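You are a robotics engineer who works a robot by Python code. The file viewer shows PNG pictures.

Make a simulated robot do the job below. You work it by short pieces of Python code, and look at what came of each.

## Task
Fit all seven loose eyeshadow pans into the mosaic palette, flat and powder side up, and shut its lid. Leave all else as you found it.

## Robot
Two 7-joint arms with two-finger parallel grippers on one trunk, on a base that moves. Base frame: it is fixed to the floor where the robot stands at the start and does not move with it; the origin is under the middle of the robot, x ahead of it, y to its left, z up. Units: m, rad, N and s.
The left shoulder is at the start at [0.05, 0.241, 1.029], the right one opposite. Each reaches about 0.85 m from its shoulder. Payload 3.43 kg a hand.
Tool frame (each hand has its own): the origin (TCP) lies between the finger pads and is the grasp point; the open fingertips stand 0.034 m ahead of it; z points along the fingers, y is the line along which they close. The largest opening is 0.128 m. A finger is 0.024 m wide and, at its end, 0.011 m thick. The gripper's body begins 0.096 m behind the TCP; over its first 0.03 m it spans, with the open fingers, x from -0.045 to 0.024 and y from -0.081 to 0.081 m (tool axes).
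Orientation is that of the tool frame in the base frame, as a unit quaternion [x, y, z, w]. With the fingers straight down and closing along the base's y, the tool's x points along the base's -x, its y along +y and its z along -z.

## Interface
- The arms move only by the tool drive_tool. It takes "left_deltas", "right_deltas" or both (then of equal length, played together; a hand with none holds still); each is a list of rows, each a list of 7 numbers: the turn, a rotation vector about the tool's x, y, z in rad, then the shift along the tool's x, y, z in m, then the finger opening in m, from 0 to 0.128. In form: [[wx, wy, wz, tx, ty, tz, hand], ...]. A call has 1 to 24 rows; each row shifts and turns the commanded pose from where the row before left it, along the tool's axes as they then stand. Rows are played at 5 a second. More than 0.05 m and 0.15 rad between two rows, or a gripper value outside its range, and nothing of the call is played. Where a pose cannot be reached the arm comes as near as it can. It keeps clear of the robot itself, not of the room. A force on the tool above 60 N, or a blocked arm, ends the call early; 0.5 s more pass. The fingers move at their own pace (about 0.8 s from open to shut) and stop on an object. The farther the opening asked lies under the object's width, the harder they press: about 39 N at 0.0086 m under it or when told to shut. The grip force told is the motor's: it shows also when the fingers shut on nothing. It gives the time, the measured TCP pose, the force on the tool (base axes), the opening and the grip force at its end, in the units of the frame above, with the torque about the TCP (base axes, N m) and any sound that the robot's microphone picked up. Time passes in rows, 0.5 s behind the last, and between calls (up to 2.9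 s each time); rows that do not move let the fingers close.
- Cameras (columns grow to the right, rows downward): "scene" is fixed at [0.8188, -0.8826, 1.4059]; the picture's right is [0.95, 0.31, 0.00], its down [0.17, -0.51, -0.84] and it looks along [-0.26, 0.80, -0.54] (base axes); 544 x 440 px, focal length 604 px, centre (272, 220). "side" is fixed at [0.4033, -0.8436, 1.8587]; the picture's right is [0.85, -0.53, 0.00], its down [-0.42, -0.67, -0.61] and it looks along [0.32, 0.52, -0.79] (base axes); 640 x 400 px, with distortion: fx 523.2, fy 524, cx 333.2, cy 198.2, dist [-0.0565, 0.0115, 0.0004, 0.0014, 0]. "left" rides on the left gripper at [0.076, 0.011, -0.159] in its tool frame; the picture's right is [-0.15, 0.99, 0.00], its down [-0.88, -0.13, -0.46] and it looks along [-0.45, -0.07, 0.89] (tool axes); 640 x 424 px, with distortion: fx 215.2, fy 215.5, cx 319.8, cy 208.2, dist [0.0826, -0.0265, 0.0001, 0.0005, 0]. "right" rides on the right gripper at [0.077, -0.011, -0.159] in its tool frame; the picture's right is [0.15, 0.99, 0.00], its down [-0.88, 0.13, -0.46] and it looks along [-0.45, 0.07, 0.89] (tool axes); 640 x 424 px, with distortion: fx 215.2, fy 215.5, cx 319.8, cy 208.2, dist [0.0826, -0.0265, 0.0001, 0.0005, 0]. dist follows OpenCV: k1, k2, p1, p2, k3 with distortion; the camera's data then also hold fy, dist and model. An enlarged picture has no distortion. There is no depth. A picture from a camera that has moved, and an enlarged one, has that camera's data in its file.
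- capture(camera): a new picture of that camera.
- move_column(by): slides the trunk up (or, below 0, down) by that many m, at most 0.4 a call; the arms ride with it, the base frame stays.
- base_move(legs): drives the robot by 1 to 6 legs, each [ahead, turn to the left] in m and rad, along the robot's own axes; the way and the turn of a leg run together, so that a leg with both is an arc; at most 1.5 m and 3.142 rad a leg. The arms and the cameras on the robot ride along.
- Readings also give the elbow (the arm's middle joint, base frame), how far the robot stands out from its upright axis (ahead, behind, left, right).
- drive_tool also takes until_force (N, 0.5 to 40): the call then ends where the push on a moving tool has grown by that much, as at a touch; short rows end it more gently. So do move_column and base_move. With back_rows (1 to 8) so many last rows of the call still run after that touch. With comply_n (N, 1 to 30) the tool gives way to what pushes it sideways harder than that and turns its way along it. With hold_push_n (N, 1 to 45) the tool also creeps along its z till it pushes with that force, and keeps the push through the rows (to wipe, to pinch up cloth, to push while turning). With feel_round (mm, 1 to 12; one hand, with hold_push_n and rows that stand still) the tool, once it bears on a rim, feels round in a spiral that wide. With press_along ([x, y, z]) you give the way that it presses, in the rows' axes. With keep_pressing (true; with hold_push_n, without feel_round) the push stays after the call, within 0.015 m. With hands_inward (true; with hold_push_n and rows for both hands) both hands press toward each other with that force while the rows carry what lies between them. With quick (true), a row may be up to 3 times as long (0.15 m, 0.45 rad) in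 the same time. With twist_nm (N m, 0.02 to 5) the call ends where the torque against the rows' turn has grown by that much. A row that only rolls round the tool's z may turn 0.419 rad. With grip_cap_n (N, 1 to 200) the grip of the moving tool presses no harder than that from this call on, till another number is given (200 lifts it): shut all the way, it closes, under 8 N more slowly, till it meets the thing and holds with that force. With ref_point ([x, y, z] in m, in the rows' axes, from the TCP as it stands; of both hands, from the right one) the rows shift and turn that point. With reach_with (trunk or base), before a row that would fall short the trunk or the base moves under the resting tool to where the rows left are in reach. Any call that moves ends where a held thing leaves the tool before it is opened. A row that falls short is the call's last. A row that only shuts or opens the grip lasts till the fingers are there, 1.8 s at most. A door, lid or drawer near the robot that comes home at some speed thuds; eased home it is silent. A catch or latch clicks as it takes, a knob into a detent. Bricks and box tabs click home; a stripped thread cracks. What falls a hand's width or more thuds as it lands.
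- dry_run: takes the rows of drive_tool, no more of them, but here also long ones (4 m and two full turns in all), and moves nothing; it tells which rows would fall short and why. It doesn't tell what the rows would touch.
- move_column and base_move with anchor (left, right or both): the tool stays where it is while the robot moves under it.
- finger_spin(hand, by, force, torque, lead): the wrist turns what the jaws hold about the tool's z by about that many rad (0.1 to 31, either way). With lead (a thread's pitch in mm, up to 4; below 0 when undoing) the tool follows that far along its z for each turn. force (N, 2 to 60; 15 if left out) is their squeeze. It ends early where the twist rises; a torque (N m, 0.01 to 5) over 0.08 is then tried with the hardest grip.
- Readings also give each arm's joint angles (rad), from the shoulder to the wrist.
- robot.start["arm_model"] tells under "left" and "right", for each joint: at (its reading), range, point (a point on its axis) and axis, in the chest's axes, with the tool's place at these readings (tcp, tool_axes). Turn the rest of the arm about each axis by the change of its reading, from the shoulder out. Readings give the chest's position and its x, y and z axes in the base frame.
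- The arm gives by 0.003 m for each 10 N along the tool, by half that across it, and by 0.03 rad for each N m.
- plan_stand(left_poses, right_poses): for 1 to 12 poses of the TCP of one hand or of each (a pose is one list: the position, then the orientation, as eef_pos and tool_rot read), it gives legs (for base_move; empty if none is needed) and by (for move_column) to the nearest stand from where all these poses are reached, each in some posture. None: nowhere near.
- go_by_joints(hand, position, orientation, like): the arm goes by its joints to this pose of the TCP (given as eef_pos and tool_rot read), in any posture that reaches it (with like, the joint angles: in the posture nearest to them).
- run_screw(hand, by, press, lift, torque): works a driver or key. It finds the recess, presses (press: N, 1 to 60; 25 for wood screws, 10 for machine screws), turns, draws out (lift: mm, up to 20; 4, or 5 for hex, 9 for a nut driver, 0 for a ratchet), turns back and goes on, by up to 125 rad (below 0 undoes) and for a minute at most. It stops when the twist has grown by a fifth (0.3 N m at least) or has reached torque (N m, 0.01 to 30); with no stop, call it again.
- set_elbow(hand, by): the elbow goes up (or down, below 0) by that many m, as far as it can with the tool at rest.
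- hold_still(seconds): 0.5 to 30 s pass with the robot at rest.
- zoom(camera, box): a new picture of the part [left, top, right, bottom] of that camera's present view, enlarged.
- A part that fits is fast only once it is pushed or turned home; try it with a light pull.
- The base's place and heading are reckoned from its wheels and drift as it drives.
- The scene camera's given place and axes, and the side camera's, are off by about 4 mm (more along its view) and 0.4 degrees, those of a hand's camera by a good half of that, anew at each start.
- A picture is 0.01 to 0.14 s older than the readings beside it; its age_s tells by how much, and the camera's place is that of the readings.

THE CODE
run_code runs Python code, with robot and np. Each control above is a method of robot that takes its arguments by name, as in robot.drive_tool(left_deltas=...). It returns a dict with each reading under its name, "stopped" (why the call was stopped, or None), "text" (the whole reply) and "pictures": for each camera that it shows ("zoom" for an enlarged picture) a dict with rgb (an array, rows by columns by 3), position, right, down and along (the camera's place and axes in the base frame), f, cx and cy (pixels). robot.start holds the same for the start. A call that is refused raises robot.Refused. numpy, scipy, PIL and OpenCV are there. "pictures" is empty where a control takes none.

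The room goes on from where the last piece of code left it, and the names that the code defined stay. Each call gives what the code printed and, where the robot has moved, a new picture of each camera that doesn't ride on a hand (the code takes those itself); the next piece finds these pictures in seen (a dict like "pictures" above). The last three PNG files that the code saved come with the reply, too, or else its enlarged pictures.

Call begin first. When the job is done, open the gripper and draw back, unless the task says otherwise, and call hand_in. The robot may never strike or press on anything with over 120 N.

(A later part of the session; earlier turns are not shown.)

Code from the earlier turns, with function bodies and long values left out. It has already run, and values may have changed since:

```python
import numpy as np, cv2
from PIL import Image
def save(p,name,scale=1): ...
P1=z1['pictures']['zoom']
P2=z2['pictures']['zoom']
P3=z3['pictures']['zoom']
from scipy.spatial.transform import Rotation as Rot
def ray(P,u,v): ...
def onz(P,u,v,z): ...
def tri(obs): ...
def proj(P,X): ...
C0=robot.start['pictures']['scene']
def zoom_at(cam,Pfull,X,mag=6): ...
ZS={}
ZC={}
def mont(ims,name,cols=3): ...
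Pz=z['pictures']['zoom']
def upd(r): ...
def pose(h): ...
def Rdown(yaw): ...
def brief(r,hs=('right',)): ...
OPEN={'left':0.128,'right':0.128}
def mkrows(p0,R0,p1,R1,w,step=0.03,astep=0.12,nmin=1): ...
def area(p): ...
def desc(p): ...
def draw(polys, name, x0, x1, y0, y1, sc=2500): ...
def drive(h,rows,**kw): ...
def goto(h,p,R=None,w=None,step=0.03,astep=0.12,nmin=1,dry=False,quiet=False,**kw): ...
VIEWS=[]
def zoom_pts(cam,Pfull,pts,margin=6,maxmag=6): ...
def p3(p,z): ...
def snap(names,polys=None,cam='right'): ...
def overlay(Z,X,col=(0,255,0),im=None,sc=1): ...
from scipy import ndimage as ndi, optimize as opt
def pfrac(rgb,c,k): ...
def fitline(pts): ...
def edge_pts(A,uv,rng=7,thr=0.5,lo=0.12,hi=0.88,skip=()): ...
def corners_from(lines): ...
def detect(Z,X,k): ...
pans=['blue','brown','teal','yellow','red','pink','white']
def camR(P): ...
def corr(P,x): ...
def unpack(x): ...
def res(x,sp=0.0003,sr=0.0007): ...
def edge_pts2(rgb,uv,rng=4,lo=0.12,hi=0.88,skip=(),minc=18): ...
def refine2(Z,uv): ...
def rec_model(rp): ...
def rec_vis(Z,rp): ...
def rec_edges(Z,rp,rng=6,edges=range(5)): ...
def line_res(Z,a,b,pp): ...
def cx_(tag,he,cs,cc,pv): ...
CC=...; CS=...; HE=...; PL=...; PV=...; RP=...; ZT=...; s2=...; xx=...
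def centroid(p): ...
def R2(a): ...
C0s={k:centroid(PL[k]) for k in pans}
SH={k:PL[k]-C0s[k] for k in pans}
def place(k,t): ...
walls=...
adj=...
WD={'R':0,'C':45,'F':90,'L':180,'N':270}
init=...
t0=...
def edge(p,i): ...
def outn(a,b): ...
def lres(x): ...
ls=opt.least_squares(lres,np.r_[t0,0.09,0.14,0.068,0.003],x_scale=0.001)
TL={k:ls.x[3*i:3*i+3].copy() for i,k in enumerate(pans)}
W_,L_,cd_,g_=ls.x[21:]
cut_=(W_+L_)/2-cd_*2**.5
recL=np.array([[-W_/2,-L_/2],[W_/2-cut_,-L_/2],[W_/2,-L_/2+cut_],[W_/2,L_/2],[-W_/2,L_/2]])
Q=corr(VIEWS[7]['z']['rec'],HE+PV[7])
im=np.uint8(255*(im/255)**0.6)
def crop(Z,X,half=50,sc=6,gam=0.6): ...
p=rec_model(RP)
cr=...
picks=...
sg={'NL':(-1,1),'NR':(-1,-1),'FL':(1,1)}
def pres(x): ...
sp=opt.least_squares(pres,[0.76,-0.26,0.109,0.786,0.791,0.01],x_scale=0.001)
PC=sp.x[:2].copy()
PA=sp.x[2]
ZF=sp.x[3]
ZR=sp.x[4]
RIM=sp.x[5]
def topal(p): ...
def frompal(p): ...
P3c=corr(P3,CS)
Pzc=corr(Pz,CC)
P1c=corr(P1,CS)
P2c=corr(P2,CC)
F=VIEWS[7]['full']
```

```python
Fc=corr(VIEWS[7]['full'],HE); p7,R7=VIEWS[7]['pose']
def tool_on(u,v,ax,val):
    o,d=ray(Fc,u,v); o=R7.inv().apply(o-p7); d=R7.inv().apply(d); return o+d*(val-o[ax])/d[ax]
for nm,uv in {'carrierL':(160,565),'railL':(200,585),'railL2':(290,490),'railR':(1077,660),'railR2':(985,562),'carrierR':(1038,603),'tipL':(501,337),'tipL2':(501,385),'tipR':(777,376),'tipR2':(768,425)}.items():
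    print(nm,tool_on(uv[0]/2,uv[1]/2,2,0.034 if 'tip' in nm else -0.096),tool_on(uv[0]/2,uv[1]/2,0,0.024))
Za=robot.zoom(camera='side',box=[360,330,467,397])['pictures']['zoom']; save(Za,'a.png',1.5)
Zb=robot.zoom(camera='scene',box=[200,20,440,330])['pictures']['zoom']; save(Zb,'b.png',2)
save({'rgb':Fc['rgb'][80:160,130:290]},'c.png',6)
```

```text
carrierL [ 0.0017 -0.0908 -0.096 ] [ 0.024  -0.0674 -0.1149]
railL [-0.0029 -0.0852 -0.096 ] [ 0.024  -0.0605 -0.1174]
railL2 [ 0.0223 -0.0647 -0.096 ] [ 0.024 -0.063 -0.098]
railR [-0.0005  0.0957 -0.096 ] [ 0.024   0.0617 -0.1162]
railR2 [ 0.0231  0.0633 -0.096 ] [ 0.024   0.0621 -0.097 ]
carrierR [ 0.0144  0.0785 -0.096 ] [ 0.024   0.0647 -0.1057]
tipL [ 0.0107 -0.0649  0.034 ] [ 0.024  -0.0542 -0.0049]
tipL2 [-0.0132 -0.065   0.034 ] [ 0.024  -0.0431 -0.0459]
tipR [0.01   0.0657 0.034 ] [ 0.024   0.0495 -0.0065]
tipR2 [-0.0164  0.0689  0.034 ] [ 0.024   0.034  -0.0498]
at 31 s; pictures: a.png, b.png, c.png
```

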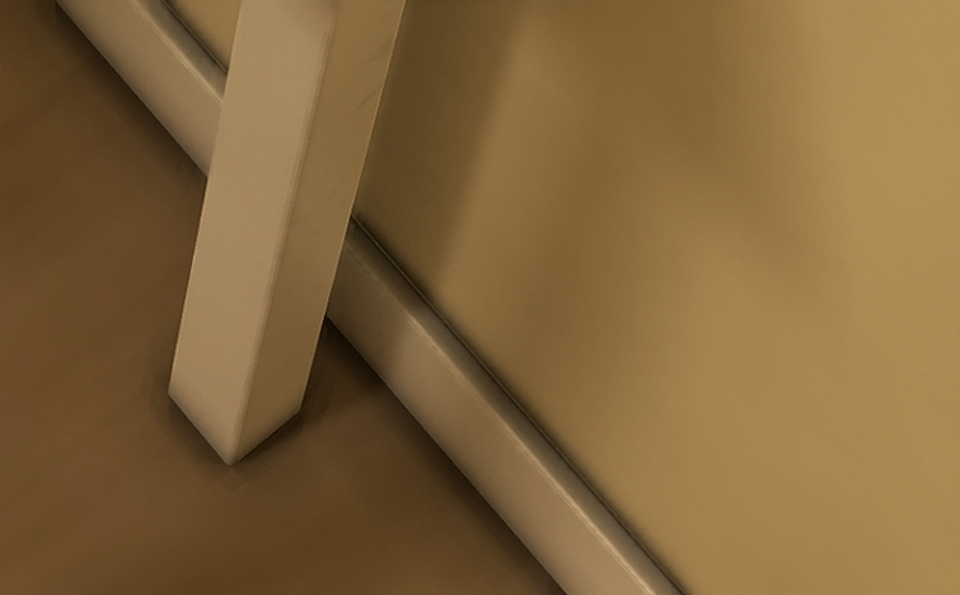

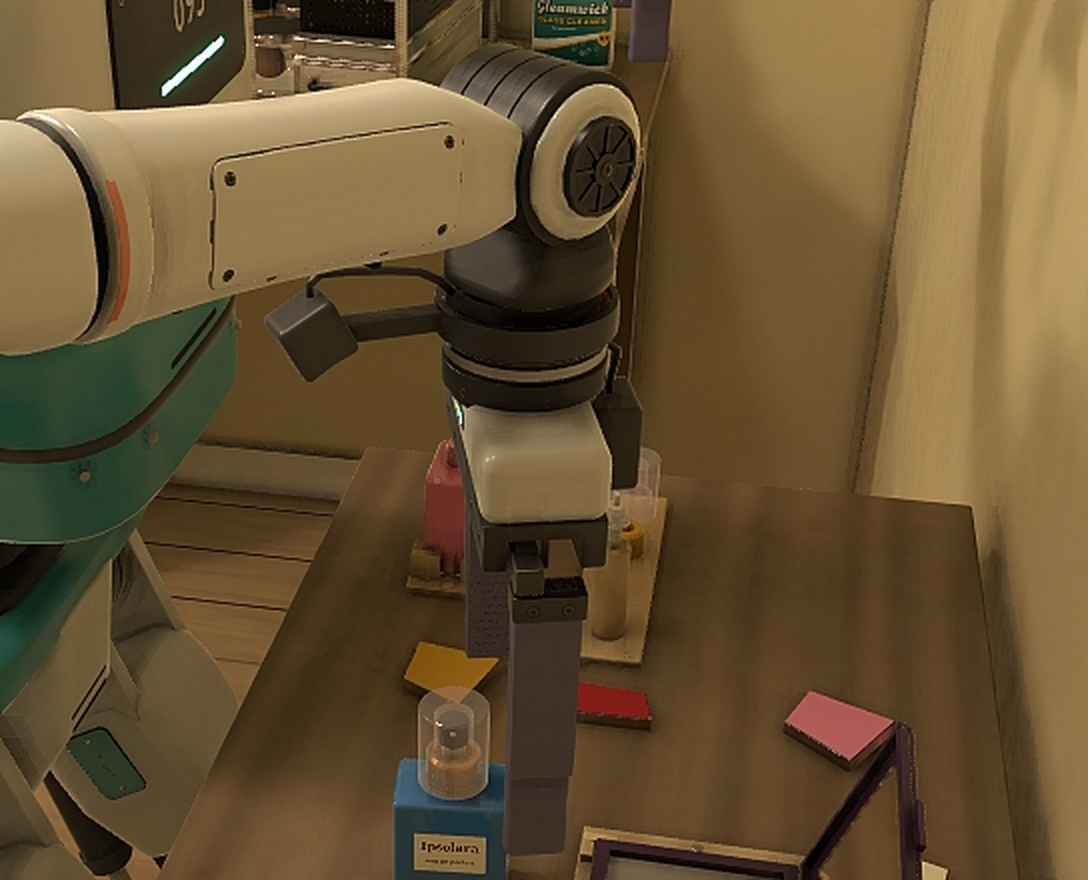

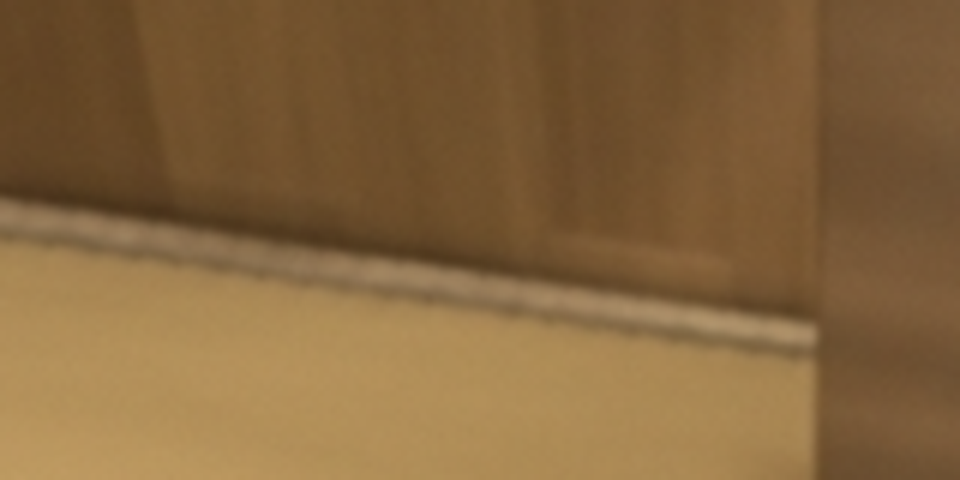

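```python
Zac=corr(Za,CS)
print('foot',topal(np.array([onz(Zac,327/1.5,318/1.5,0),onz(Zac,565/1.5,593/1.5,0)])))
for zz in (0.06,0.08,0.1):
    print(zz,'top front',topal(np.array([onz(Zac,425/1.5,330/1.5,zz),onz(Zac,660/1.5,593/1.5,zz)]))[:,0],'top back',topal(np.array([onz(Zac,400/1.5,268/1.5,zz),onz(Zac,684/1.5,593/1.5,zz)]))[:,0],
      'hand view',topal(np.array([onz(Fc,130+810/6,80+358/6,zz),onz(Fc,130+810/6,80+320/6,0)]))[:,0])
r=goto('right',[0.745,-0.105,0.97],Rdown(PA),w=0.04)
r=goto('right',[0.745,-0.105,0.83],Rdown(PA))
r=upd(robot.hold_still(seconds=0.5)); brief(r)
def scene_zoom(X,mag=6): return corr(zoom_at('scene',corr(C0,CC),np.array(X),mag),CC)
def toolpts(pts,h='right'):
    p,R=pose(h); return p+R.apply(pts)
def tipboxes(w): return [np.array([[-0.012,s*w/2,0.034],[0.012,s*w/2,0.034],[0.012,s*(w/2+0.011),0.034],[-0.012,s*(w/2+0.011),0.034]]) for s in(-1,1)]
Q=scene_zoom(toolpts([0,0,0.034])); im=None
for b in tipboxes(0.04): im=overlay(Q,toolpts(b),im=im,sc=2)
Image.fromarray(im).save('a.png')
F=robot.capture(camera='right')['pictures']['right']
Q=corr(zoom_pts('right',F,toolpts(np.vstack(tipboxes(0.04))),12),HE); im=None
for b in tipboxes(0.04): im=overlay(Q,toolpts(b),im=im,sc=2)
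Image.fromarray(im).save('b.png')
```

```text
foot [[ 0.1718 -0.1503]
 [ 0.1721 -0.291 ]]
0.06 top front [0.1805 0.182 ] top back [0.1898 0.1893] hand view [0.1901 0.1718]
0.08 top front [0.1739 0.1754] top back [0.1831 0.1826] hand view [0.1861 0.1718]
0.1 top front [0.1673 0.1687] top back [0.1763 0.1759] hand view [0.1822 0.1718]
right t=33.2 p [ 0.7469 -0.1053  0.9719] yaw 6.30 z [-0.0041  0.0018 -1.    ] F [-0.6, -0.6, -0.2] T [-0.02, -0.03, -0.01] w 0.0396 g 0.2 q [1.976, 0.415, -1.946, 1.665, -1.208, 1.346, -2.016] stop None
  | right joints allow a turn about the tool's z of: [5.411, -1.047]
right t=34.7 p [ 0.7428 -0.1049  0.8268] yaw 6.19 z [ 0.0041 -0.0018 -1.    ] F [-0.5, -0.1, 0.0] T [0.01, 0.0, 0.02] w 0.0396 g 0.0 q [1.742, 0.358, -2.101, 1.649, -1.436, 1.096, -1.936] stop None
  | right joints allow a turn about the tool's z of: [5.061, -1.047]
right t=35.2 p [ 0.7429 -0.1049  0.8271] yaw 6.19 z [ 0.0041 -0.0018 -1.    ] F [0.0, 0.1, -0.3] T [0.0, -0.01, -0.02] w 0.0396 g 0.0 q [1.744, 0.358, -2.101, 1.651, -1.436, 1.096, -1.936] stop None
at 35 s; pictures: scene, side, a.png, b.png
```

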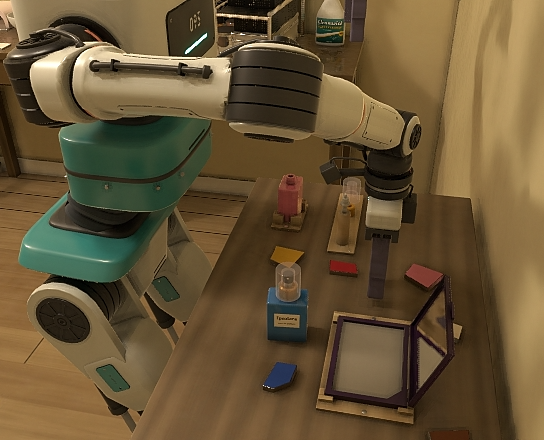

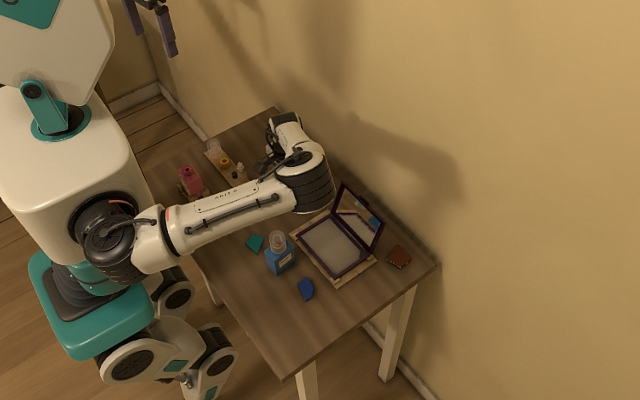

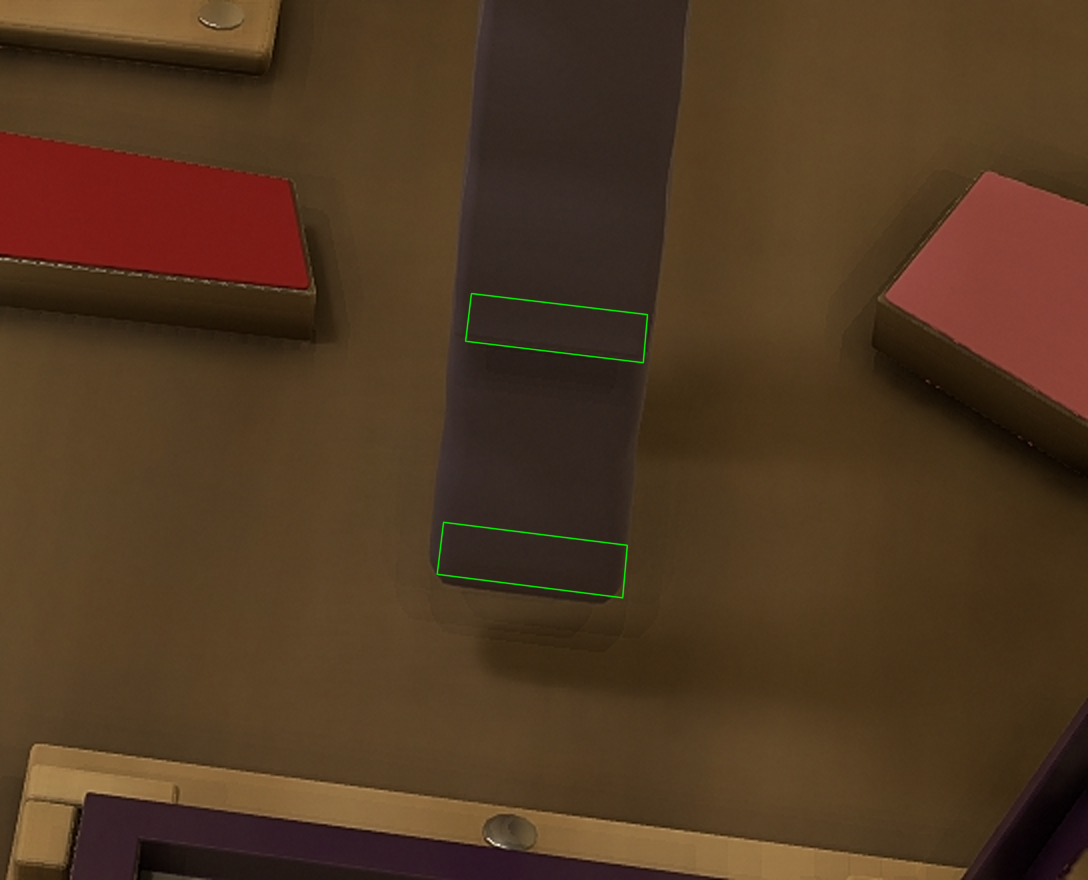

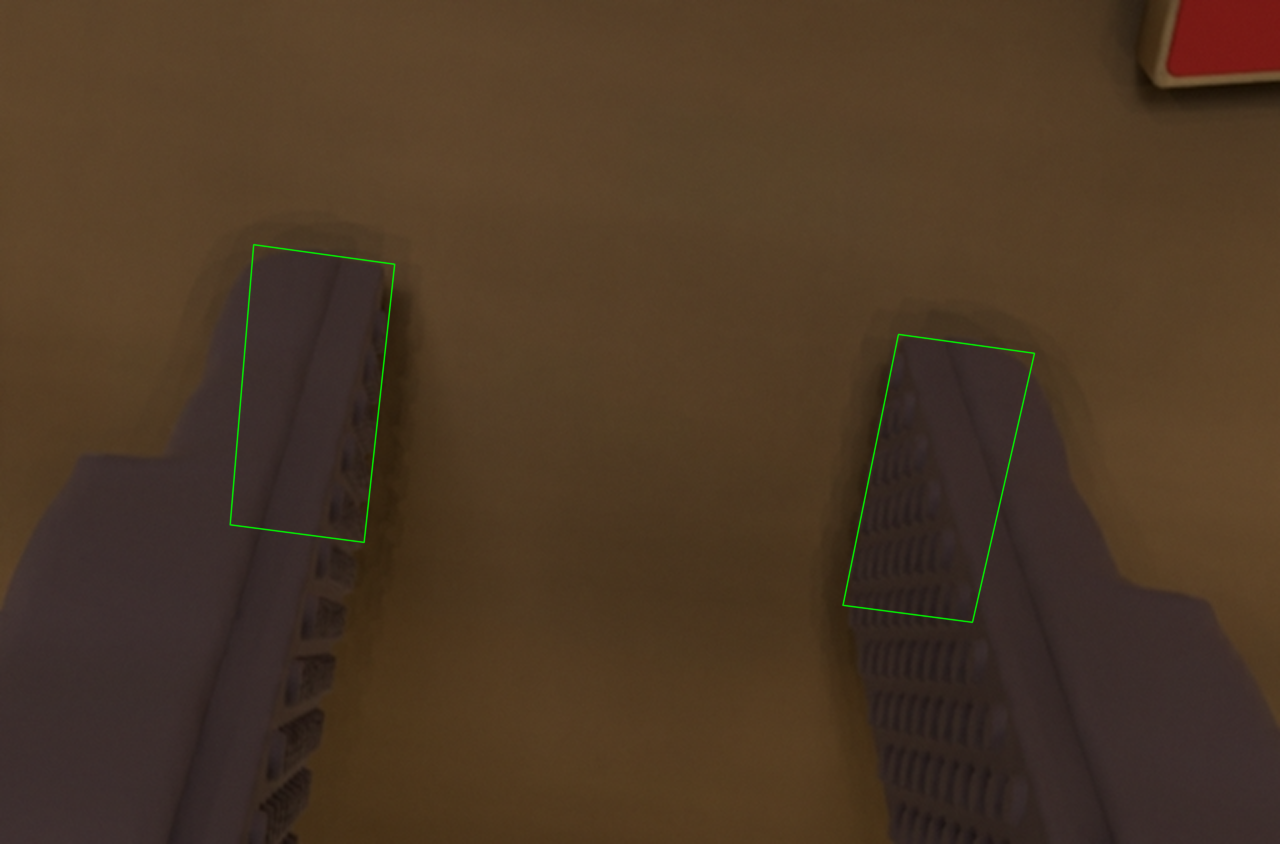

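```python
def rel(h,d=(0,0,0),rv=(0,0,0),w=None,step=0.03,astep=0.12,nmin=1,settle=0,quiet=False,**kw):
    # world-frame shift d and world-frame rotation vector rv about the TCP
    p0,R0=pose(h)
    if w is None: w=OPEN[h]
    rows=mkrows(p0,R0,p0+np.array(d,float),Rot.from_rotvec(rv)*R0,w,step,astep,nmin)+[[0,0,0,0,0,0,float(w)]]*settle
    r=drive(h,rows,**kw)
    if not quiet: b1(r,h)
    return r
def b1(r,h='right'):
    p,R=pose(h); M=R.as_matrix()
    print('t=%.1f'%r['clock'],'p',p,'yaw %.2f'%np.degrees(np.arctan2(-M[0,1],M[1,1])),'z',M[:2,2],'F',r[h+'_force'],'w',r[h+'_grip_width'],'g',r[h+'_grasp_force'],'stop',r['stopped'])
    ex=[l for l in r['text'].split('\n') if not l.startswith(('clock','left_','right_','trunk travel','robot x','stands out','chest','right joints allow','left joints allow'))]
    if ex: print('  |',' | '.join(ex))
r=rel('right',(0,0,-0.008),(0.0018,0.0041,0),step=0.004,until_force=3)
r=rel('right',(0,0,-0.012),step=0.0005,until_force=2)
r=upd(robot.hold_still(seconds=1));b1(r)
Q=scene_zoom(toolpts([0,0,0.034])); im=None
for b in tipboxes(0.04): im=overlay(Q,toolpts(b),im=im,sc=2)
Image.fromarray(im).save('a.png')
```

```text
t=36.3 p [ 0.744  -0.1068  0.8205] yaw 6.30 z [-0.0001  0.002 ] F [0.0, -0.1, -0.1] w 0.0396 g 0.0 stop None
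t=40.6 p [ 0.7439 -0.1063  0.8148] yaw 6.30 z [-0.0001  0.002 ] F [0.0, 0.9, 0.8] w 0.0396 g 0.0 stop stopped in row 19 (right hand): the force on the tool changed by as much as was asked; the commanded pose now lies on the row's line, as far along as the tool got
  | stopped in row 19 (right hand): the force on the tool changed by as much as was asked; the commanded pose now lies on the row's line, as far along as the tool got
t=41.6 p [ 0.7439 -0.1063  0.8148] yaw 6.30 z [-0.0001  0.002 ] F [-0.7, 0.1, -0.5] w 0.0396 g 0.0 stop None
at 42 s; pictures: scene, side, a.png
```

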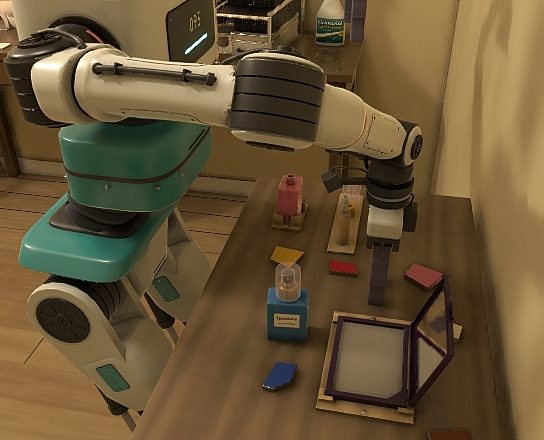

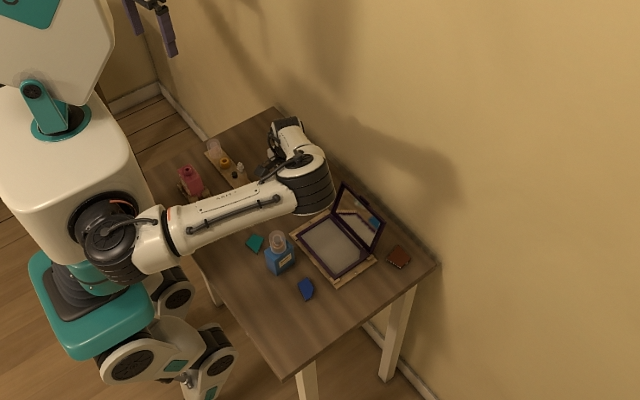

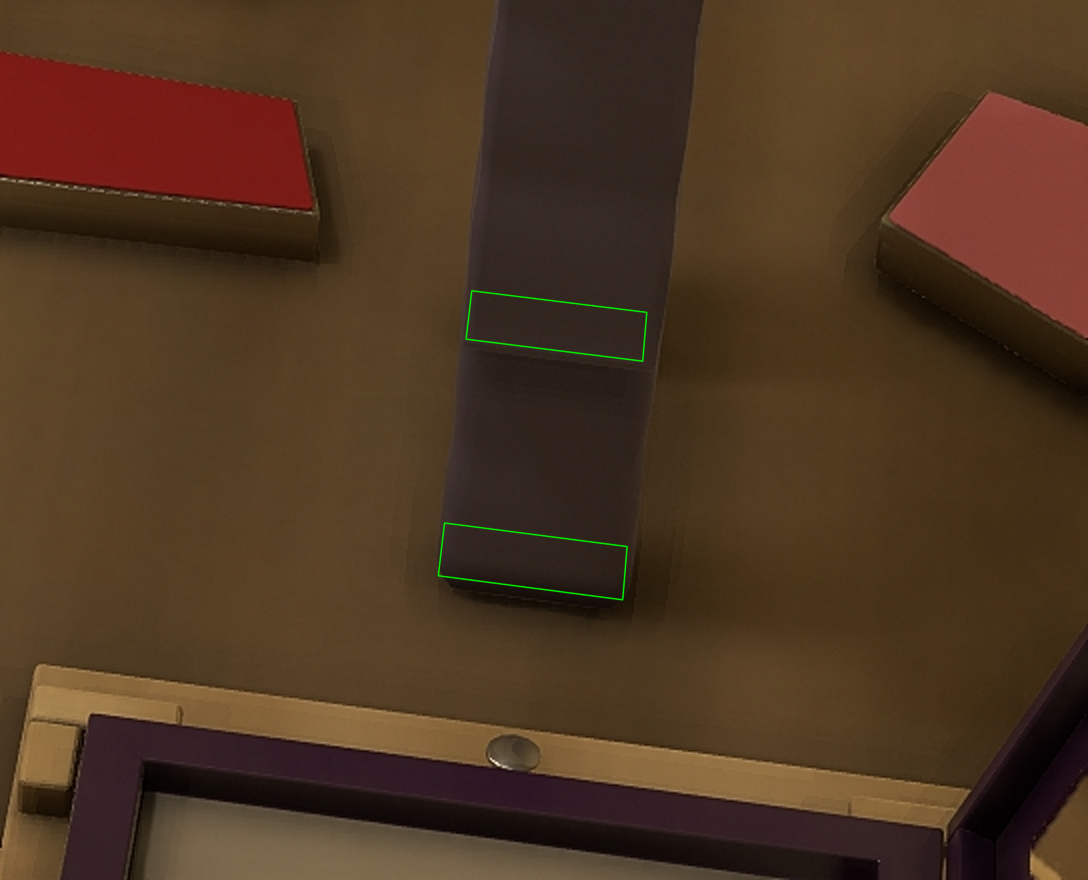

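```python
log=[]
for i in range(6):
    r=rel('right',(0,0,-0.0005),settle=4); log.append((r['right_eef_pos'][2],r['right_force'][2]))
    if r['right_force'][2]>3: break
Qa=robot.zoom(camera='scene',box=[335,255,425,328])['pictures']['zoom']
for i in range(5):
    r=rel('right',(0,0,0.0005),settle=4)
Qb=robot.zoom(camera='scene',box=[335,255,425,328])['pictures']['zoom']
mont([Qa['rgb'],Qb['rgb']],'a.png',2)
```

```text
t=42.6 p [ 0.7439 -0.1063  0.8148] yaw 6.30 z [-0.0001  0.002 ] F [-0.7, 0.3, 2.8] w 0.0396 g 0.0 stop None
t=43.7 p [ 0.7439 -0.1063  0.8148] yaw 6.30 z [-0.0001  0.002 ] F [0.3, -0.2, 3.2] w 0.0396 g 0.1 stop None
t=44.8 p [ 0.7439 -0.1063  0.8148] yaw 6.30 z [-0.0001  0.002 ] F [0.4, -0.4, 3.1] w 0.0396 g 0.0 stop None
t=45.9 p [ 0.7439 -0.1064  0.8148] yaw 6.30 z [-0.0001  0.002 ] F [-0.5, -0.3, -0.2] w 0.0396 g 0.1 stop None
t=47.0 p [ 0.7439 -0.1065  0.8153] yaw 6.30 z [-0.0001  0.002 ] F [0.8, 0.4, -0.4] w 0.0396 g 0.1 stop None
t=48.1 p [ 0.7456 -0.1057  0.816 ] yaw 6.30 z [-0.0001  0.002 ] F [-1.2, 0.3, 0.7] w 0.0396 g 0.1 stop None
t=49.2 p [ 0.7456 -0.1057  0.8159] yaw 6.30 z [-0.0001  0.002 ] F [-0.1, 0.5, 1.3] w 0.0396 g 0.0 stop None
at 49 s; pictures: scene, side, a.png
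```

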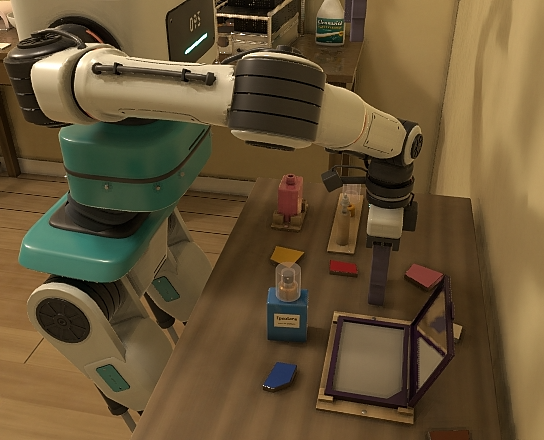

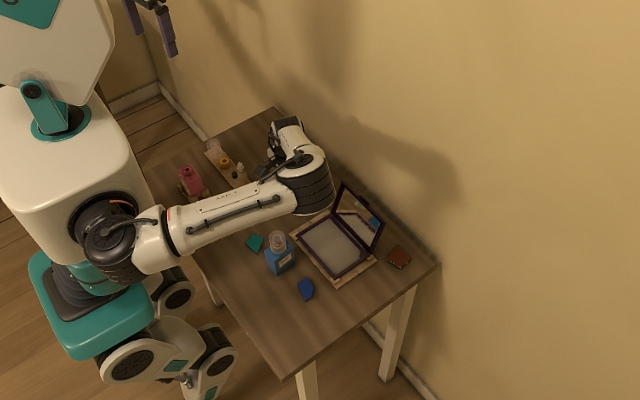

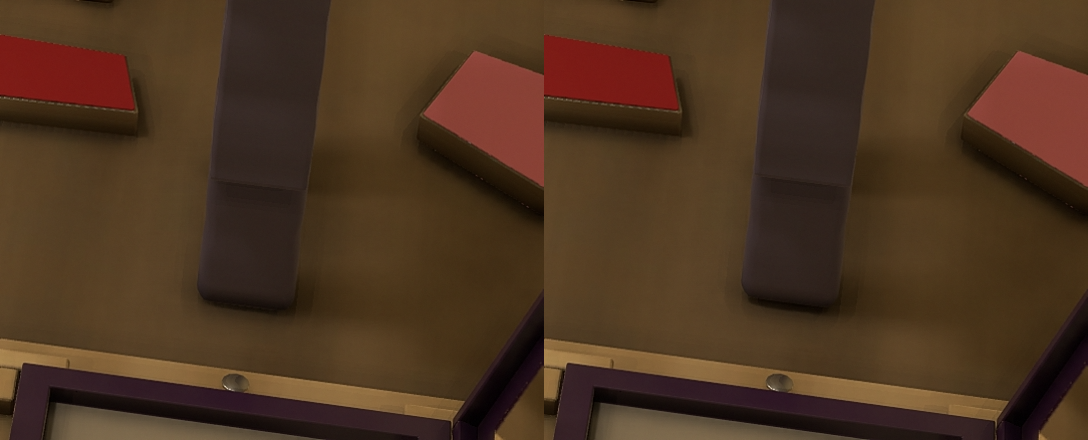

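```python
CMD={'p':np.array([0.7447,-0.106,0.8164]),'R':Rot.from_rotvec([-0.001,0,0])*Rdown(PA),'n':2}
ZTOUCH=0.8149
def go(p=None,R=None,w=None,step=0.03,astep=0.12,nmin=1,settle=0,learn=True,quiet=False,check=True,**kw):
    h='right'; p0,R0=CMD['p'],CMD['R']
    p=p0.copy() if p is None else np.array(p,float); R=R0 if R is None else R
    if w is None: w=OPEN[h]
    rows=mkrows(p0,R0,p,R,w,step,astep,nmin)+[[0,0,0,0,0,0,float(w)]]*settle
    big=np.linalg.norm(p-p0)>0.02 or (R*R0.inv()).magnitude()>0.1
    if check and big:
        t=robot.dry_run(right_deltas=mkrows(p0,R0,p,R,w,9,9,12))['text']
        if 'every row is in reach' not in t: raise RuntimeError(t)
    r=drive(h,rows,**kw); pm,Rm=pose(h)
    if r['stopped']:
        d=p-p0; L=np.linalg.norm(d); s_=np.clip((pm-p0)@d/L**2,0,1) if L>1e-6 else 1
        CMD['p']=p0+s_*d; CMD['R']=R0*Rot.from_rotvec((R0.inv()*R).as_rotvec()*s_); CMD['n']=1
    else:
        CMD['p'],CMD['R']=p,R
    ep=pm-CMD['p']; er=(Rm*CMD['R'].inv()).as_rotvec()
    if learn and big and not r['stopped']:
        CMD['n']+=1; g=max(1/CMD['n'],0.15); CMD['p']=CMD['p']+g*ep; CMD['R']=Rot.from_rotvec(g*er)*CMD['R']
    if not quiet: b1(r); print('     err mm',(ep*1000).round(1),'mrad',(er*1000).round(1))
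    if np.linalg.norm(ep)>0.006: raise RuntimeError('tool is off its aim')
    return r
# camera mount in the tool frame: average over the views
Ts=[];Rs=[]
for V in VIEWS:
    p,R=V['pose']; Q=corr(V['full'],HE); Ts.append(R.inv().apply(Q['position']-p)); Rs.append(R.inv()*Rot.from_matrix(camR(Q)))
CT=np.mean(Ts,0); CR=Rot.concatenate(Rs).mean(); print(CT,np.std(Ts,0),[round((a*CR.inv()).magnitude()*1000,1) for a in Rs])
def setcam(P,p,R):
    Q=dict(P); Q['position']=p+R.apply(CT); Q['right'],Q['down'],Q['along']=(R*CR).as_matrix().T; return Q
def handfull():
    return setcam(robot.capture(camera='right')['pictures']['right'],CMD['p'],CMD['R'])
def handzoom(F,X,margin=8):
    Z=zoom_pts('right',F,X,margin); return None if Z is None else setcam(Z,CMD['p'],CMD['R'])
def measure_poly(Z,X,k):
    d=detect(Z,X,k)
    return None if d is None else refine2(Z,d[0])
def locate(k_list,F=None):
    F=F or handfull(); obs=[]
    for k in k_list:
        X=p3(PL[k],ZT)
        if np.min((X-F['position'])@F['along'])<0.05: continue
        Z=handzoom(F,X)
        if Z is None: continue
        uv=measure_poly(Z,X,k)
        if uv is not None: obs.append((k,Z,X,uv))
    def f(x):
        R=Rot.from_rotvec(x[3:])*CMD['R']; p=CMD['p']+x[:3]
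        return np.concatenate([((proj(setcam(Z,p,R),X)-uv)/0.5).ravel() for k,Z,X,uv in obs]+[x[:3]/0.005,x[3:]/0.004])
    s_=opt.least_squares(f,np.zeros(6),x_scale=0.001,loss='soft_l1')
    print([o[0] for o in obs],'tool offset mm',(s_.x[:3]*1000).round(2),'mrad',(s_.x[3:]*1000).round(1),'max px',np.abs(s_.fun[:-6]).max()*0.5)
    return s_.x
F=handfull(); save(F,'a.png',1.5)
x=locate(['red','pink','teal','yellow'],F)
```

```text
[ 0.0777 -0.0118 -0.1591] [0.001  0.0008 0.0005] [3.3, 3.8, 1.7, 3.0, 2.6, 3.6, 2.0, 1.5, 2.9]
['red'] tool offset mm [-0.19  0.97 -1.75] mrad [-0.6  0.  -0.6] max px 0.24602133164385975
at 49 s; pictures: a.png
```

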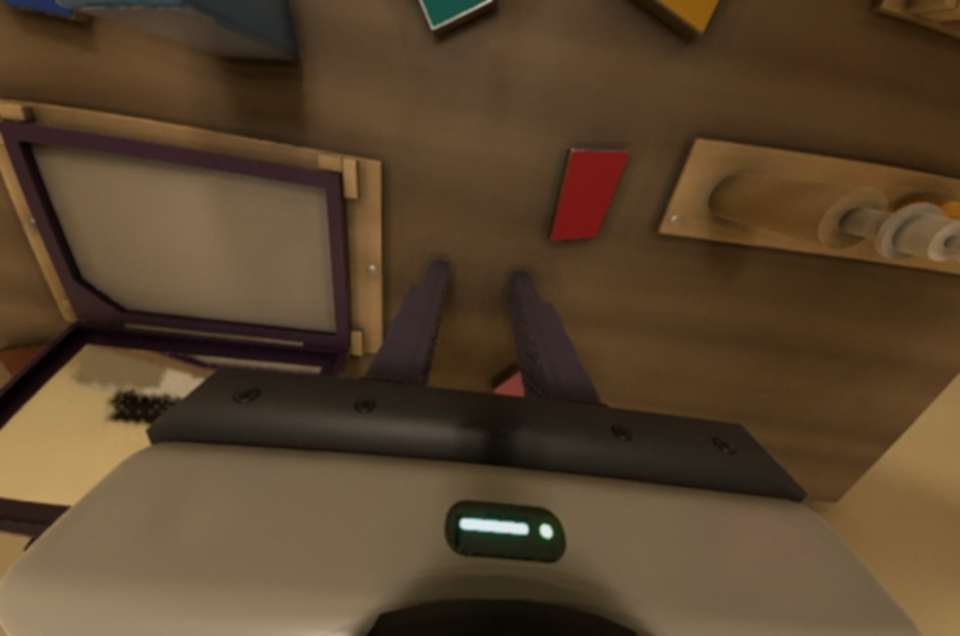

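```python
def pal_lines(pp,campos):
    # pp: cx,cy,ang,W,L,cut,rim,zf,zr -> list of (id,a3,b3,normal toward the purple)
    W,L,cut,rim,zf,zr=pp[3:9]; Rm=R2(pp[2]); cl=(campos[:2]-pp[:2])@Rm
    inn=np.array([[-W/2,-L/2],[W/2-cut,-L/2],[W/2,-L/2+cut],[W/2,L/2],[-W/2,L/2]])
    out=np.array([[-W/2-rim,-L/2-rim],[W/2+rim,-L/2-rim],[W/2+rim,L/2+rim],[-W/2-rim,L/2+rim]]); res_={}
    for i in range(5):
        a,b=edge(inn,i); n_=outn(a,b); z=zf if (cl-a)@n_<0 else zr
        res_['i%d'%i]=(np.r_[Rm@a+pp[:2],z],np.r_[Rm@b+pp[:2],z],Rm@n_)
    for i in (0,2,3):
        a,b=edge(out,i); n_=outn(a,b)
        if (cl-a)@n_<0: res_['o%d'%i]=(np.r_[Rm@a+pp[:2],zr],np.r_[Rm@b+pp[:2],zr],-Rm@n_)
    return res_
def samp(im,q): return np.stack([ndi.map_coordinates(im[...,c_],[q[:,1],q[:,0]],order=1) for c_ in range(3)],1)
def pal_edges(Z,pp,rng=5,mask=None):
    im=Z['rgb'].astype(float); H,W=im.shape[:2]; out={}
    for key,(A,B,nw) in pal_lines(pp,Z['position']).items():
        if min((A-Z['position'])@Z['along'],(B-Z['position'])@Z['along'])<0.03: continue
        a,b=proj(Z,np.array([A,B])); e=b-a;L=np.linalg.norm(e); n_=np.array([e[1],-e[0]])/L
        if n_@(proj(Z,A+np.r_[nw*0.002,0])[0]-a)<0: n_=-n_
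        ts=np.arange(-rng-4,rng+4.01,0.25); pts=[]
        lo=0.06 if key[0]=='i' else 0.2
        for s_ in np.linspace(lo,1-lo,max(8,int(L/6))):
            q=a+e*s_+np.outer(ts,n_)
            if q[:,0].min()<4 or q[:,1].min()<4 or q[:,0].max()>W-5 or q[:,1].max()>H-5: continue
            if mask is not None and mask[np.int32(q[:,1]),np.int32(q[:,0])].any(): continue
            v=np.mean([samp(im,q+o*e/L) for o in(-2,-1,0,1,2)],0)
            ch=(v[:,1]-v[:,2])/(v.sum(1)+15)   # high on floor and wood, low on purple
            c0,c1=ch[:10].mean(),ch[-10:].mean()
            if c0<0.06 or c1>0.035 or c0-c1<0.05: continue
            j=np.where(ndi.gaussian_filter1d(ch,2)<(c0+c1)/2)[0][0]
            if j<12 or j>len(ts)-12: continue
            # linear unmixing about the crossing
            ca=v[max(j-14,0):j-7].mean(0); cb=v[j+7:j+14].mean(0); dd=ca-cb; al=(v-cb)@dd/(dd@dd)
            t=ts[j-8]+np.clip(al[j-8:j+8],0,1).sum()*0.25-0.125
            pts.append(a+e*s_+t*n_)
        if len(pts)>=5: out[key]=np.array(pts)
    return out
def pal_res(Z,pp,E,lines=None):
    Ls=lines or pal_lines(pp,Z['position']); o=[]
    for key,pts in E.items():
        if key in Ls: o.append(line_res(Z,Ls[key][0],Ls[key][1],pts)*min(1,(4/len(pts))**0.5))
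        else: o.append(np.zeros(len(pts)))
    return np.concatenate(o) if o else np.zeros(0)
PP=np.r_[PC,PA,W_,L_,cut_,RIM,ZF,ZR]
srcs2=[(0,VIEWS[0]['z']['rec']),(7,VIEWS[7]['z']['rec']),(5,VIEWS[5]['z']['rec']),(8,VIEWS[8]['z']['rec']),('side',ZS['pal'])]+[('scene',ZC[k]) for k in('c_nl','c_fl','c_nr','c_fr')]
xx=np.r_[xx[:-8],PP]
for it,rng in enumerate((5,3)):
    RO=[(tag,Z,pal_edges(corr(Z,cx_(tag,HE,CS,CC,PV)),PP,rng)) for tag,Z in srcs2]
    def res3(x):
        pp=x[-9:]; pl,zt,he,cs,cc,pv=unpack(x[:-9]); out=[res(x[:-9],0.0008,0.0015),(he-HE0)/1e-6]
        for tag,Z,E in RO: out.append(pal_res(corr(Z,cx_(tag,he,cs,cc,pv)),pp,E)/0.5)
        return np.concatenate(out)
    if it==0: HE0=HE.copy()
    s3=opt.least_squares(res3,xx,x_scale=0.001,loss='soft_l1'); xx=s3.x; PP=xx[-9:]
    PL,ZT,HE,CS,CC,PV=unpack(xx[:-9])
print('PP',PP*1000,'\nzt',ZT,'\nscene',CC*1000)
for tag,Z,E in RO:
    Q=corr(Z,cx_(tag,HE,CS,CC,PV)); Ls=pal_lines(PP,Q['position'])
    print(tag,{k:(len(p_),round(float(np.median(line_res(Q,Ls[k][0],Ls[k][1],p_))),1),round(float(np.std(line_res(Q,Ls[k][0],Ls[k][1],p_))),1)) for k,p_ in E.items()})
for k in pans: print(k,PL[k].mean(0),desc(PL[k]))
```

```text
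PP [ 760.9071 -262.3896  108.3951   89.4312  140.9754   17.9569    7.7065  790.1056  790.7452] 
zt 0.7863077751370682 
scene [13.6059 -1.8636 -0.9308  2.1611 11.3471  3.0149]
0 {'i0': (38, -1.3, 0.2), 'i1': (12, 1.3, 1.4), 'i2': (58, -0.1, 0.2), 'i3': (46, -0.5, 0.1), 'i4': (77, 0.2, 0.3), 'o0': (55, -0.2, 0.1), 'o2': (54, 0.2, 0.1)}
7 {'i0': (40, 0.2, 0.1), 'i1': (12, -0.3, 0.1), 'i2': (56, 0.3, 0.2), 'i3': (37, -0.6, 0.2), 'i4': (73, -0.2, 0.1), 'o2': (58, 0.6, 0.0), 'o3': (83, 0.1, 0.4)}
5 {'i0': (22, 1.9, 0.7), 'i1': (8, 0.7, 0.1), 'i2': (38, -0.9, 0.8), 'i3': (33, 1.3, 0.4), 'i4': (46, -0.8, 0.2), 'o0': (32, -0.1, 0.0), 'o2': (39, -0.3, 0.0), 'o3': (51, 0.8, 0.1)}
8 {'i0': (30, 0.6, 0.4), 'i1': (10, 0.9, 0.2), 'i2': (51, 0.5, 0.3), 'i3': (35, -0.6, 0.1), 'i4': (66, 1.3, 0.3), 'o0': (44, -0.8, 0.1), 'o2': (41, 0.2, 0.1)}
side {'i0': (28, 0.2, 0.1), 'i1': (9, -1.1, 0.4), 'i2': (45, 1.2, 0.1), 'i3': (29, -0.9, 0.1), 'i4': (53, 0.9, 0.2), 'o2': (39, 0.1, 0.1)}
scene {'i4': (41, -0.2, 0.3), 'o2': (58, 0.3, 0.1), 'o3': (49, -0.1, 0.2)}
scene {'i2': (39, -0.6, 0.9), 'o2': (59, 0.3, 0.1)}
scene {'i0': (46, 0.3, 0.0), 'i4': (32, -0.4, 0.2), 'o3': (32, -0.5, 0.0)}
scene {'i0': (42, 0.3, 0.0), 'i1': (16, -0.5, 0.1), 'i2': (27, -0.1, 0.8)}
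blue [ 0.6518 -0.3315] <85.3> 13.93 <135.0> 24.34 <135.1> 31.93 <83.6> 27.52 <101.0> 46.27 area 1242
brown [ 0.8802 -0.3733] <99.1> 36.33 <97.4> 46.96 <73.7> 49.22 <89.7> 39.51 area 1818
teal [ 0.6075 -0.1541] <65.5> 44.89 <96.3> 29.56 <98.8> 32.07 <99.4> 41.47 area 1315
yellow [ 0.5762 -0.0625] <114.4> 42.31 <80.8> 53.40 <81.1> 52.89 <83.6> 39.91 area 2164
red [ 0.6792 -0.062 ] <94.7> 45.88 <79.1> 25.42 <106.3> 43.62 <80.0> 29.11 area 1198
pink [ 0.8094 -0.0424] <106.3> 47.49 <82.5> 49.59 <81.2> 53.10 <90.0> 35.69 area 2115
white [ 0.8591 -0.161 ] <73.5> 29.36 <96.4> 39.50 <89.7> 21.57 <100.4> 43.32 area 1036
at 49 s; pictures: none, as the robot has not moved
```

```python
def pal_lines(pp,campos):
    W,L,cut,rim,zf,zr=pp[3:9]; Rm=R2(pp[2]); cl=(campos[:2]-pp[:2])@Rm
    inn=np.array([[-W/2,-L/2],[W/2-cut,-L/2],[W/2,-L/2+cut],[W/2,L/2],[-W/2,L/2]])
    out=np.array([[-W/2-rim,-L/2-rim],[W/2+rim,-L/2-rim],[W/2+rim,L/2+rim],[-W/2-rim,L/2+rim]]); res_={}
    for i in range(5):
        a,b=edge(inn,i); n_=outn(a,b); s_=(cl-a)@n_/(campos[2]-zr)
        if s_>0.02: res_['t%d'%i]=(np.r_[Rm@a+pp[:2],zr],np.r_[Rm@b+pp[:2],zr],Rm@n_)
        elif s_<-0.15 and i!=4: res_['f%d'%i]=(np.r_[Rm@a+pp[:2],zf],np.r_[Rm@b+pp[:2],zf],Rm@n_)
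    for i in (0,2,3):
        a,b=edge(out,i); n_=outn(a,b)
        if (cl-a)@n_<-0.003: res_['o%d'%i]=(np.r_[Rm@a+pp[:2],zr],np.r_[Rm@b+pp[:2],zr],-Rm@n_)
    return res_
def pal_edges(Z,pp,rng=5,mask=None):
    im=Z['rgb'].astype(float); H,W=im.shape[:2]; out={}
    for key,(A,B,nw) in pal_lines(pp,Z['position']).items():
        if min((A-Z['position'])@Z['along'],(B-Z['position'])@Z['along'])<0.03: continue
        a,b=proj(Z,np.array([A,B])); e=b-a;L=np.linalg.norm(e); n_=np.array([e[1],-e[0]])/L
        if n_@(proj(Z,A+np.r_[nw*0.002,0])[0]-a)<0: n_=-n_
        ts=np.arange(-rng-4,rng+4.01,0.25); pts=[]
        lo=0.2 if key[0]=='o' else 0.06
        for s_ in np.linspace(lo,1-lo,max(8,int(L/6))):
            q=a+e*s_+np.outer(ts,n_)
            if q[:,0].min()<4 or q[:,1].min()<4 or q[:,0].max()>W-5 or q[:,1].max()>H-5: continue
            if mask is not None and mask[np.int32(q[:,1]),np.int32(q[:,0])].any(): continue
            v=np.mean([samp(im,q+o*e/L) for o in(-2,-1,0,1,2)],0)
            if key[0]=='f':
                g=-ndi.gaussian_filter1d(v[:,1],2.5,order=1); j=np.argmax(g[14:-14])+14
                if v[j+10,1]>0.7*v[j-10,1]: continue
            else:
                ch=(v[:,1]-v[:,2])/(v.sum(1)+15); c0,c1=ch[:10].mean(),ch[-10:].mean()
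                if c0<0.06 or c1>0.035 or c0-c1<0.05: continue
                j=np.where(ndi.gaussian_filter1d(ch,2)<(c0+c1)/2)[0][0]
                if j<12 or j>len(ts)-12: continue
            ca=v[max(j-14,0):j-7].mean(0); cb=v[j+7:j+14].mean(0); dd=ca-cb; al=(v-cb)@dd/(dd@dd)
            pts.append(a+e*s_+(ts[j-8]+np.clip(al[j-8:j+8],0,1).sum()*0.25-0.125)*n_)
        if len(pts)>=5: out[key]=np.array(pts)
    return out
PP=np.r_[PC,PA,W_,L_,cut_,RIM,ZF,ZR]
xx=np.r_[s2.x[:-8],PP]; PL,ZT,HE,CS,CC,PV=unpack(xx[:-9])
for it,rng in enumerate((5,3)):
    RO=[(tag,Z,pal_edges(corr(Z,cx_(tag,HE,CS,CC,PV)),PP,rng)) for tag,Z in srcs2]
    s3=opt.least_squares(res3,xx,x_scale=0.001,loss='soft_l1'); xx=s3.x; PP=xx[-9:]
    PL,ZT,HE,CS,CC,PV=unpack(xx[:-9])
print('PP',PP*1000,'\nzt',ZT,'\nscene',CC*1000)
for tag,Z,E in RO:
    Q=corr(Z,cx_(tag,HE,CS,CC,PV)); Ls=pal_lines(PP,Q['position'])
    print(tag,{k:(len(p_),round(float(np.median(line_res(Q,Ls[k][0],Ls[k][1],p_))),1),round(float(np.std(line_res(Q,Ls[k][0],Ls[k][1],p_))),1)) for k,p_ in E.items()})
for k in pans: print(k,PL[k].mean(0),desc(PL[k]))
def rec_poly(pp):
    W,L,cut=pp[3:6]; return np.array([[-W/2,-L/2],[W/2-cut,-L/2],[W/2,-L/2+cut],[W/2,L/2],[-W/2,L/2]])@R2(pp[2]).T+pp[:2]
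p=rec_poly(PP)
cr=[crop(corr(ZC['c_nl'],CC),np.r_[p[4],0.788]),crop(corr(ZC['c_nr'],CC),np.r_[p[0],0.788]),crop(corr(ZC['c_fl'],CC),np.r_[p[3],0.788]),
    crop(corr(VIEWS[7]['z']['rec'],HE+PV[7]),np.r_[p[4],0.788]),crop(corr(ZC['c_fr'],CC),np.r_[(p[1]+p[2])/2,0.79]),crop(corr(VIEWS[0]['z']['rec'],HE+PV[0]),np.r_[p[0],0.788])]
mont([overlay(q,p3(p,PP[8]),(0,255,255),overlay(q,p3(p,PP[7]))) for q in cr],'a.png',3)
```

```text
PP [ 761.2001 -262.4117  109.4186   90.3911  140.6257   18.1289    7.8856  785.773   790.3847] 
zt 0.785715858593001 
scene [ 8.3067 -4.1408 -0.1471  3.4051  5.8119 -1.698 ]
0 {'f0': (38, 0.7, 0.1), 'f1': (12, -0.2, 0.1), 'f2': (59, -0.6, 0.1), 'f3': (46, 0.5, 0.1), 't4': (77, -0.8, 0.2), 'o0': (56, -0.2, 0.1), 'o2': (54, -0.1, 0.1)}
7 {'t0': (41, -0.2, 0.2), 'f2': (55, 0.9, 0.1), 'f3': (49, -0.1, 0.1), 'o2': (58, -0.1, 0.1), 'o3': (82, 0.3, 0.3)}
5 {'f0': (22, 0.3, 0.1), 'f1': (8, -0.0, 0.0), 'f2': (39, 0.4, 0.2), 'o0': (33, 0.0, 0.1), 'o2': (40, -0.2, 0.1), 'o3': (51, 0.6, 0.2)}
8 {'f1': (10, 0.2, 0.1), 'f2': (51, -0.7, 0.3), 'f3': (35, 0.3, 0.1), 't4': (65, -0.1, 0.2), 'o0': (45, 0.1, 0.1), 'o2': (42, 0.2, 0.0)}
side {'t0': (28, -0.3, 0.0), 't1': (9, 0.2, 0.9), 'f2': (44, -0.3, 0.1), 'f3': (34, 0.1, 0.0), 't4': (53, 0.3, 0.1), 'o2': (40, -0.2, 0.0)}
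scene {'f3': (46, -0.0, 0.0), 'o2': (57, -0.2, 0.2), 'o3': (49, 0.2, 0.2)}
scene {'f3': (46, -0.0, 0.0), 'o2': (59, -0.2, 0.1)}
scene {'t0': (46, -0.1, 0.0), 'o3': (32, -0.2, 0.0)}
scene {'t0': (43, -0.1, 0.0), 't1': (16, -0.1, 0.0)}
blue [ 0.6512 -0.3315] <85.3> 13.95 <135.0> 24.37 <135.0> 31.96 <83.6> 27.57 <101.0> 46.32 area 1245
brown [ 0.8803 -0.3734] <99.1> 36.42 <97.4> 47.06 <73.8> 49.32 <89.7> 39.64 area 1827
teal [ 0.6069 -0.1539] <65.5> 44.96 <96.3> 29.62 <98.8> 32.13 <99.3> 41.56 area 1321
yellow [ 0.5755 -0.0621] <114.4> 42.41 <80.8> 53.49 <81.2> 53.02 <83.6> 39.99 area 2173
red [ 0.6787 -0.0617] <94.7> 45.97 <79.0> 25.47 <106.3> 43.70 <80.0> 29.15 area 1202
pink [ 0.8092 -0.042 ] <106.2> 47.57 <82.5> 49.68 <81.2> 53.20 <90.1> 35.75 area 2122
white [ 0.8589 -0.1609] <73.5> 29.41 <96.3> 39.55 <89.7> 21.60 <100.4> 43.37 area 1039
at 49 s; pictures: a.png
```

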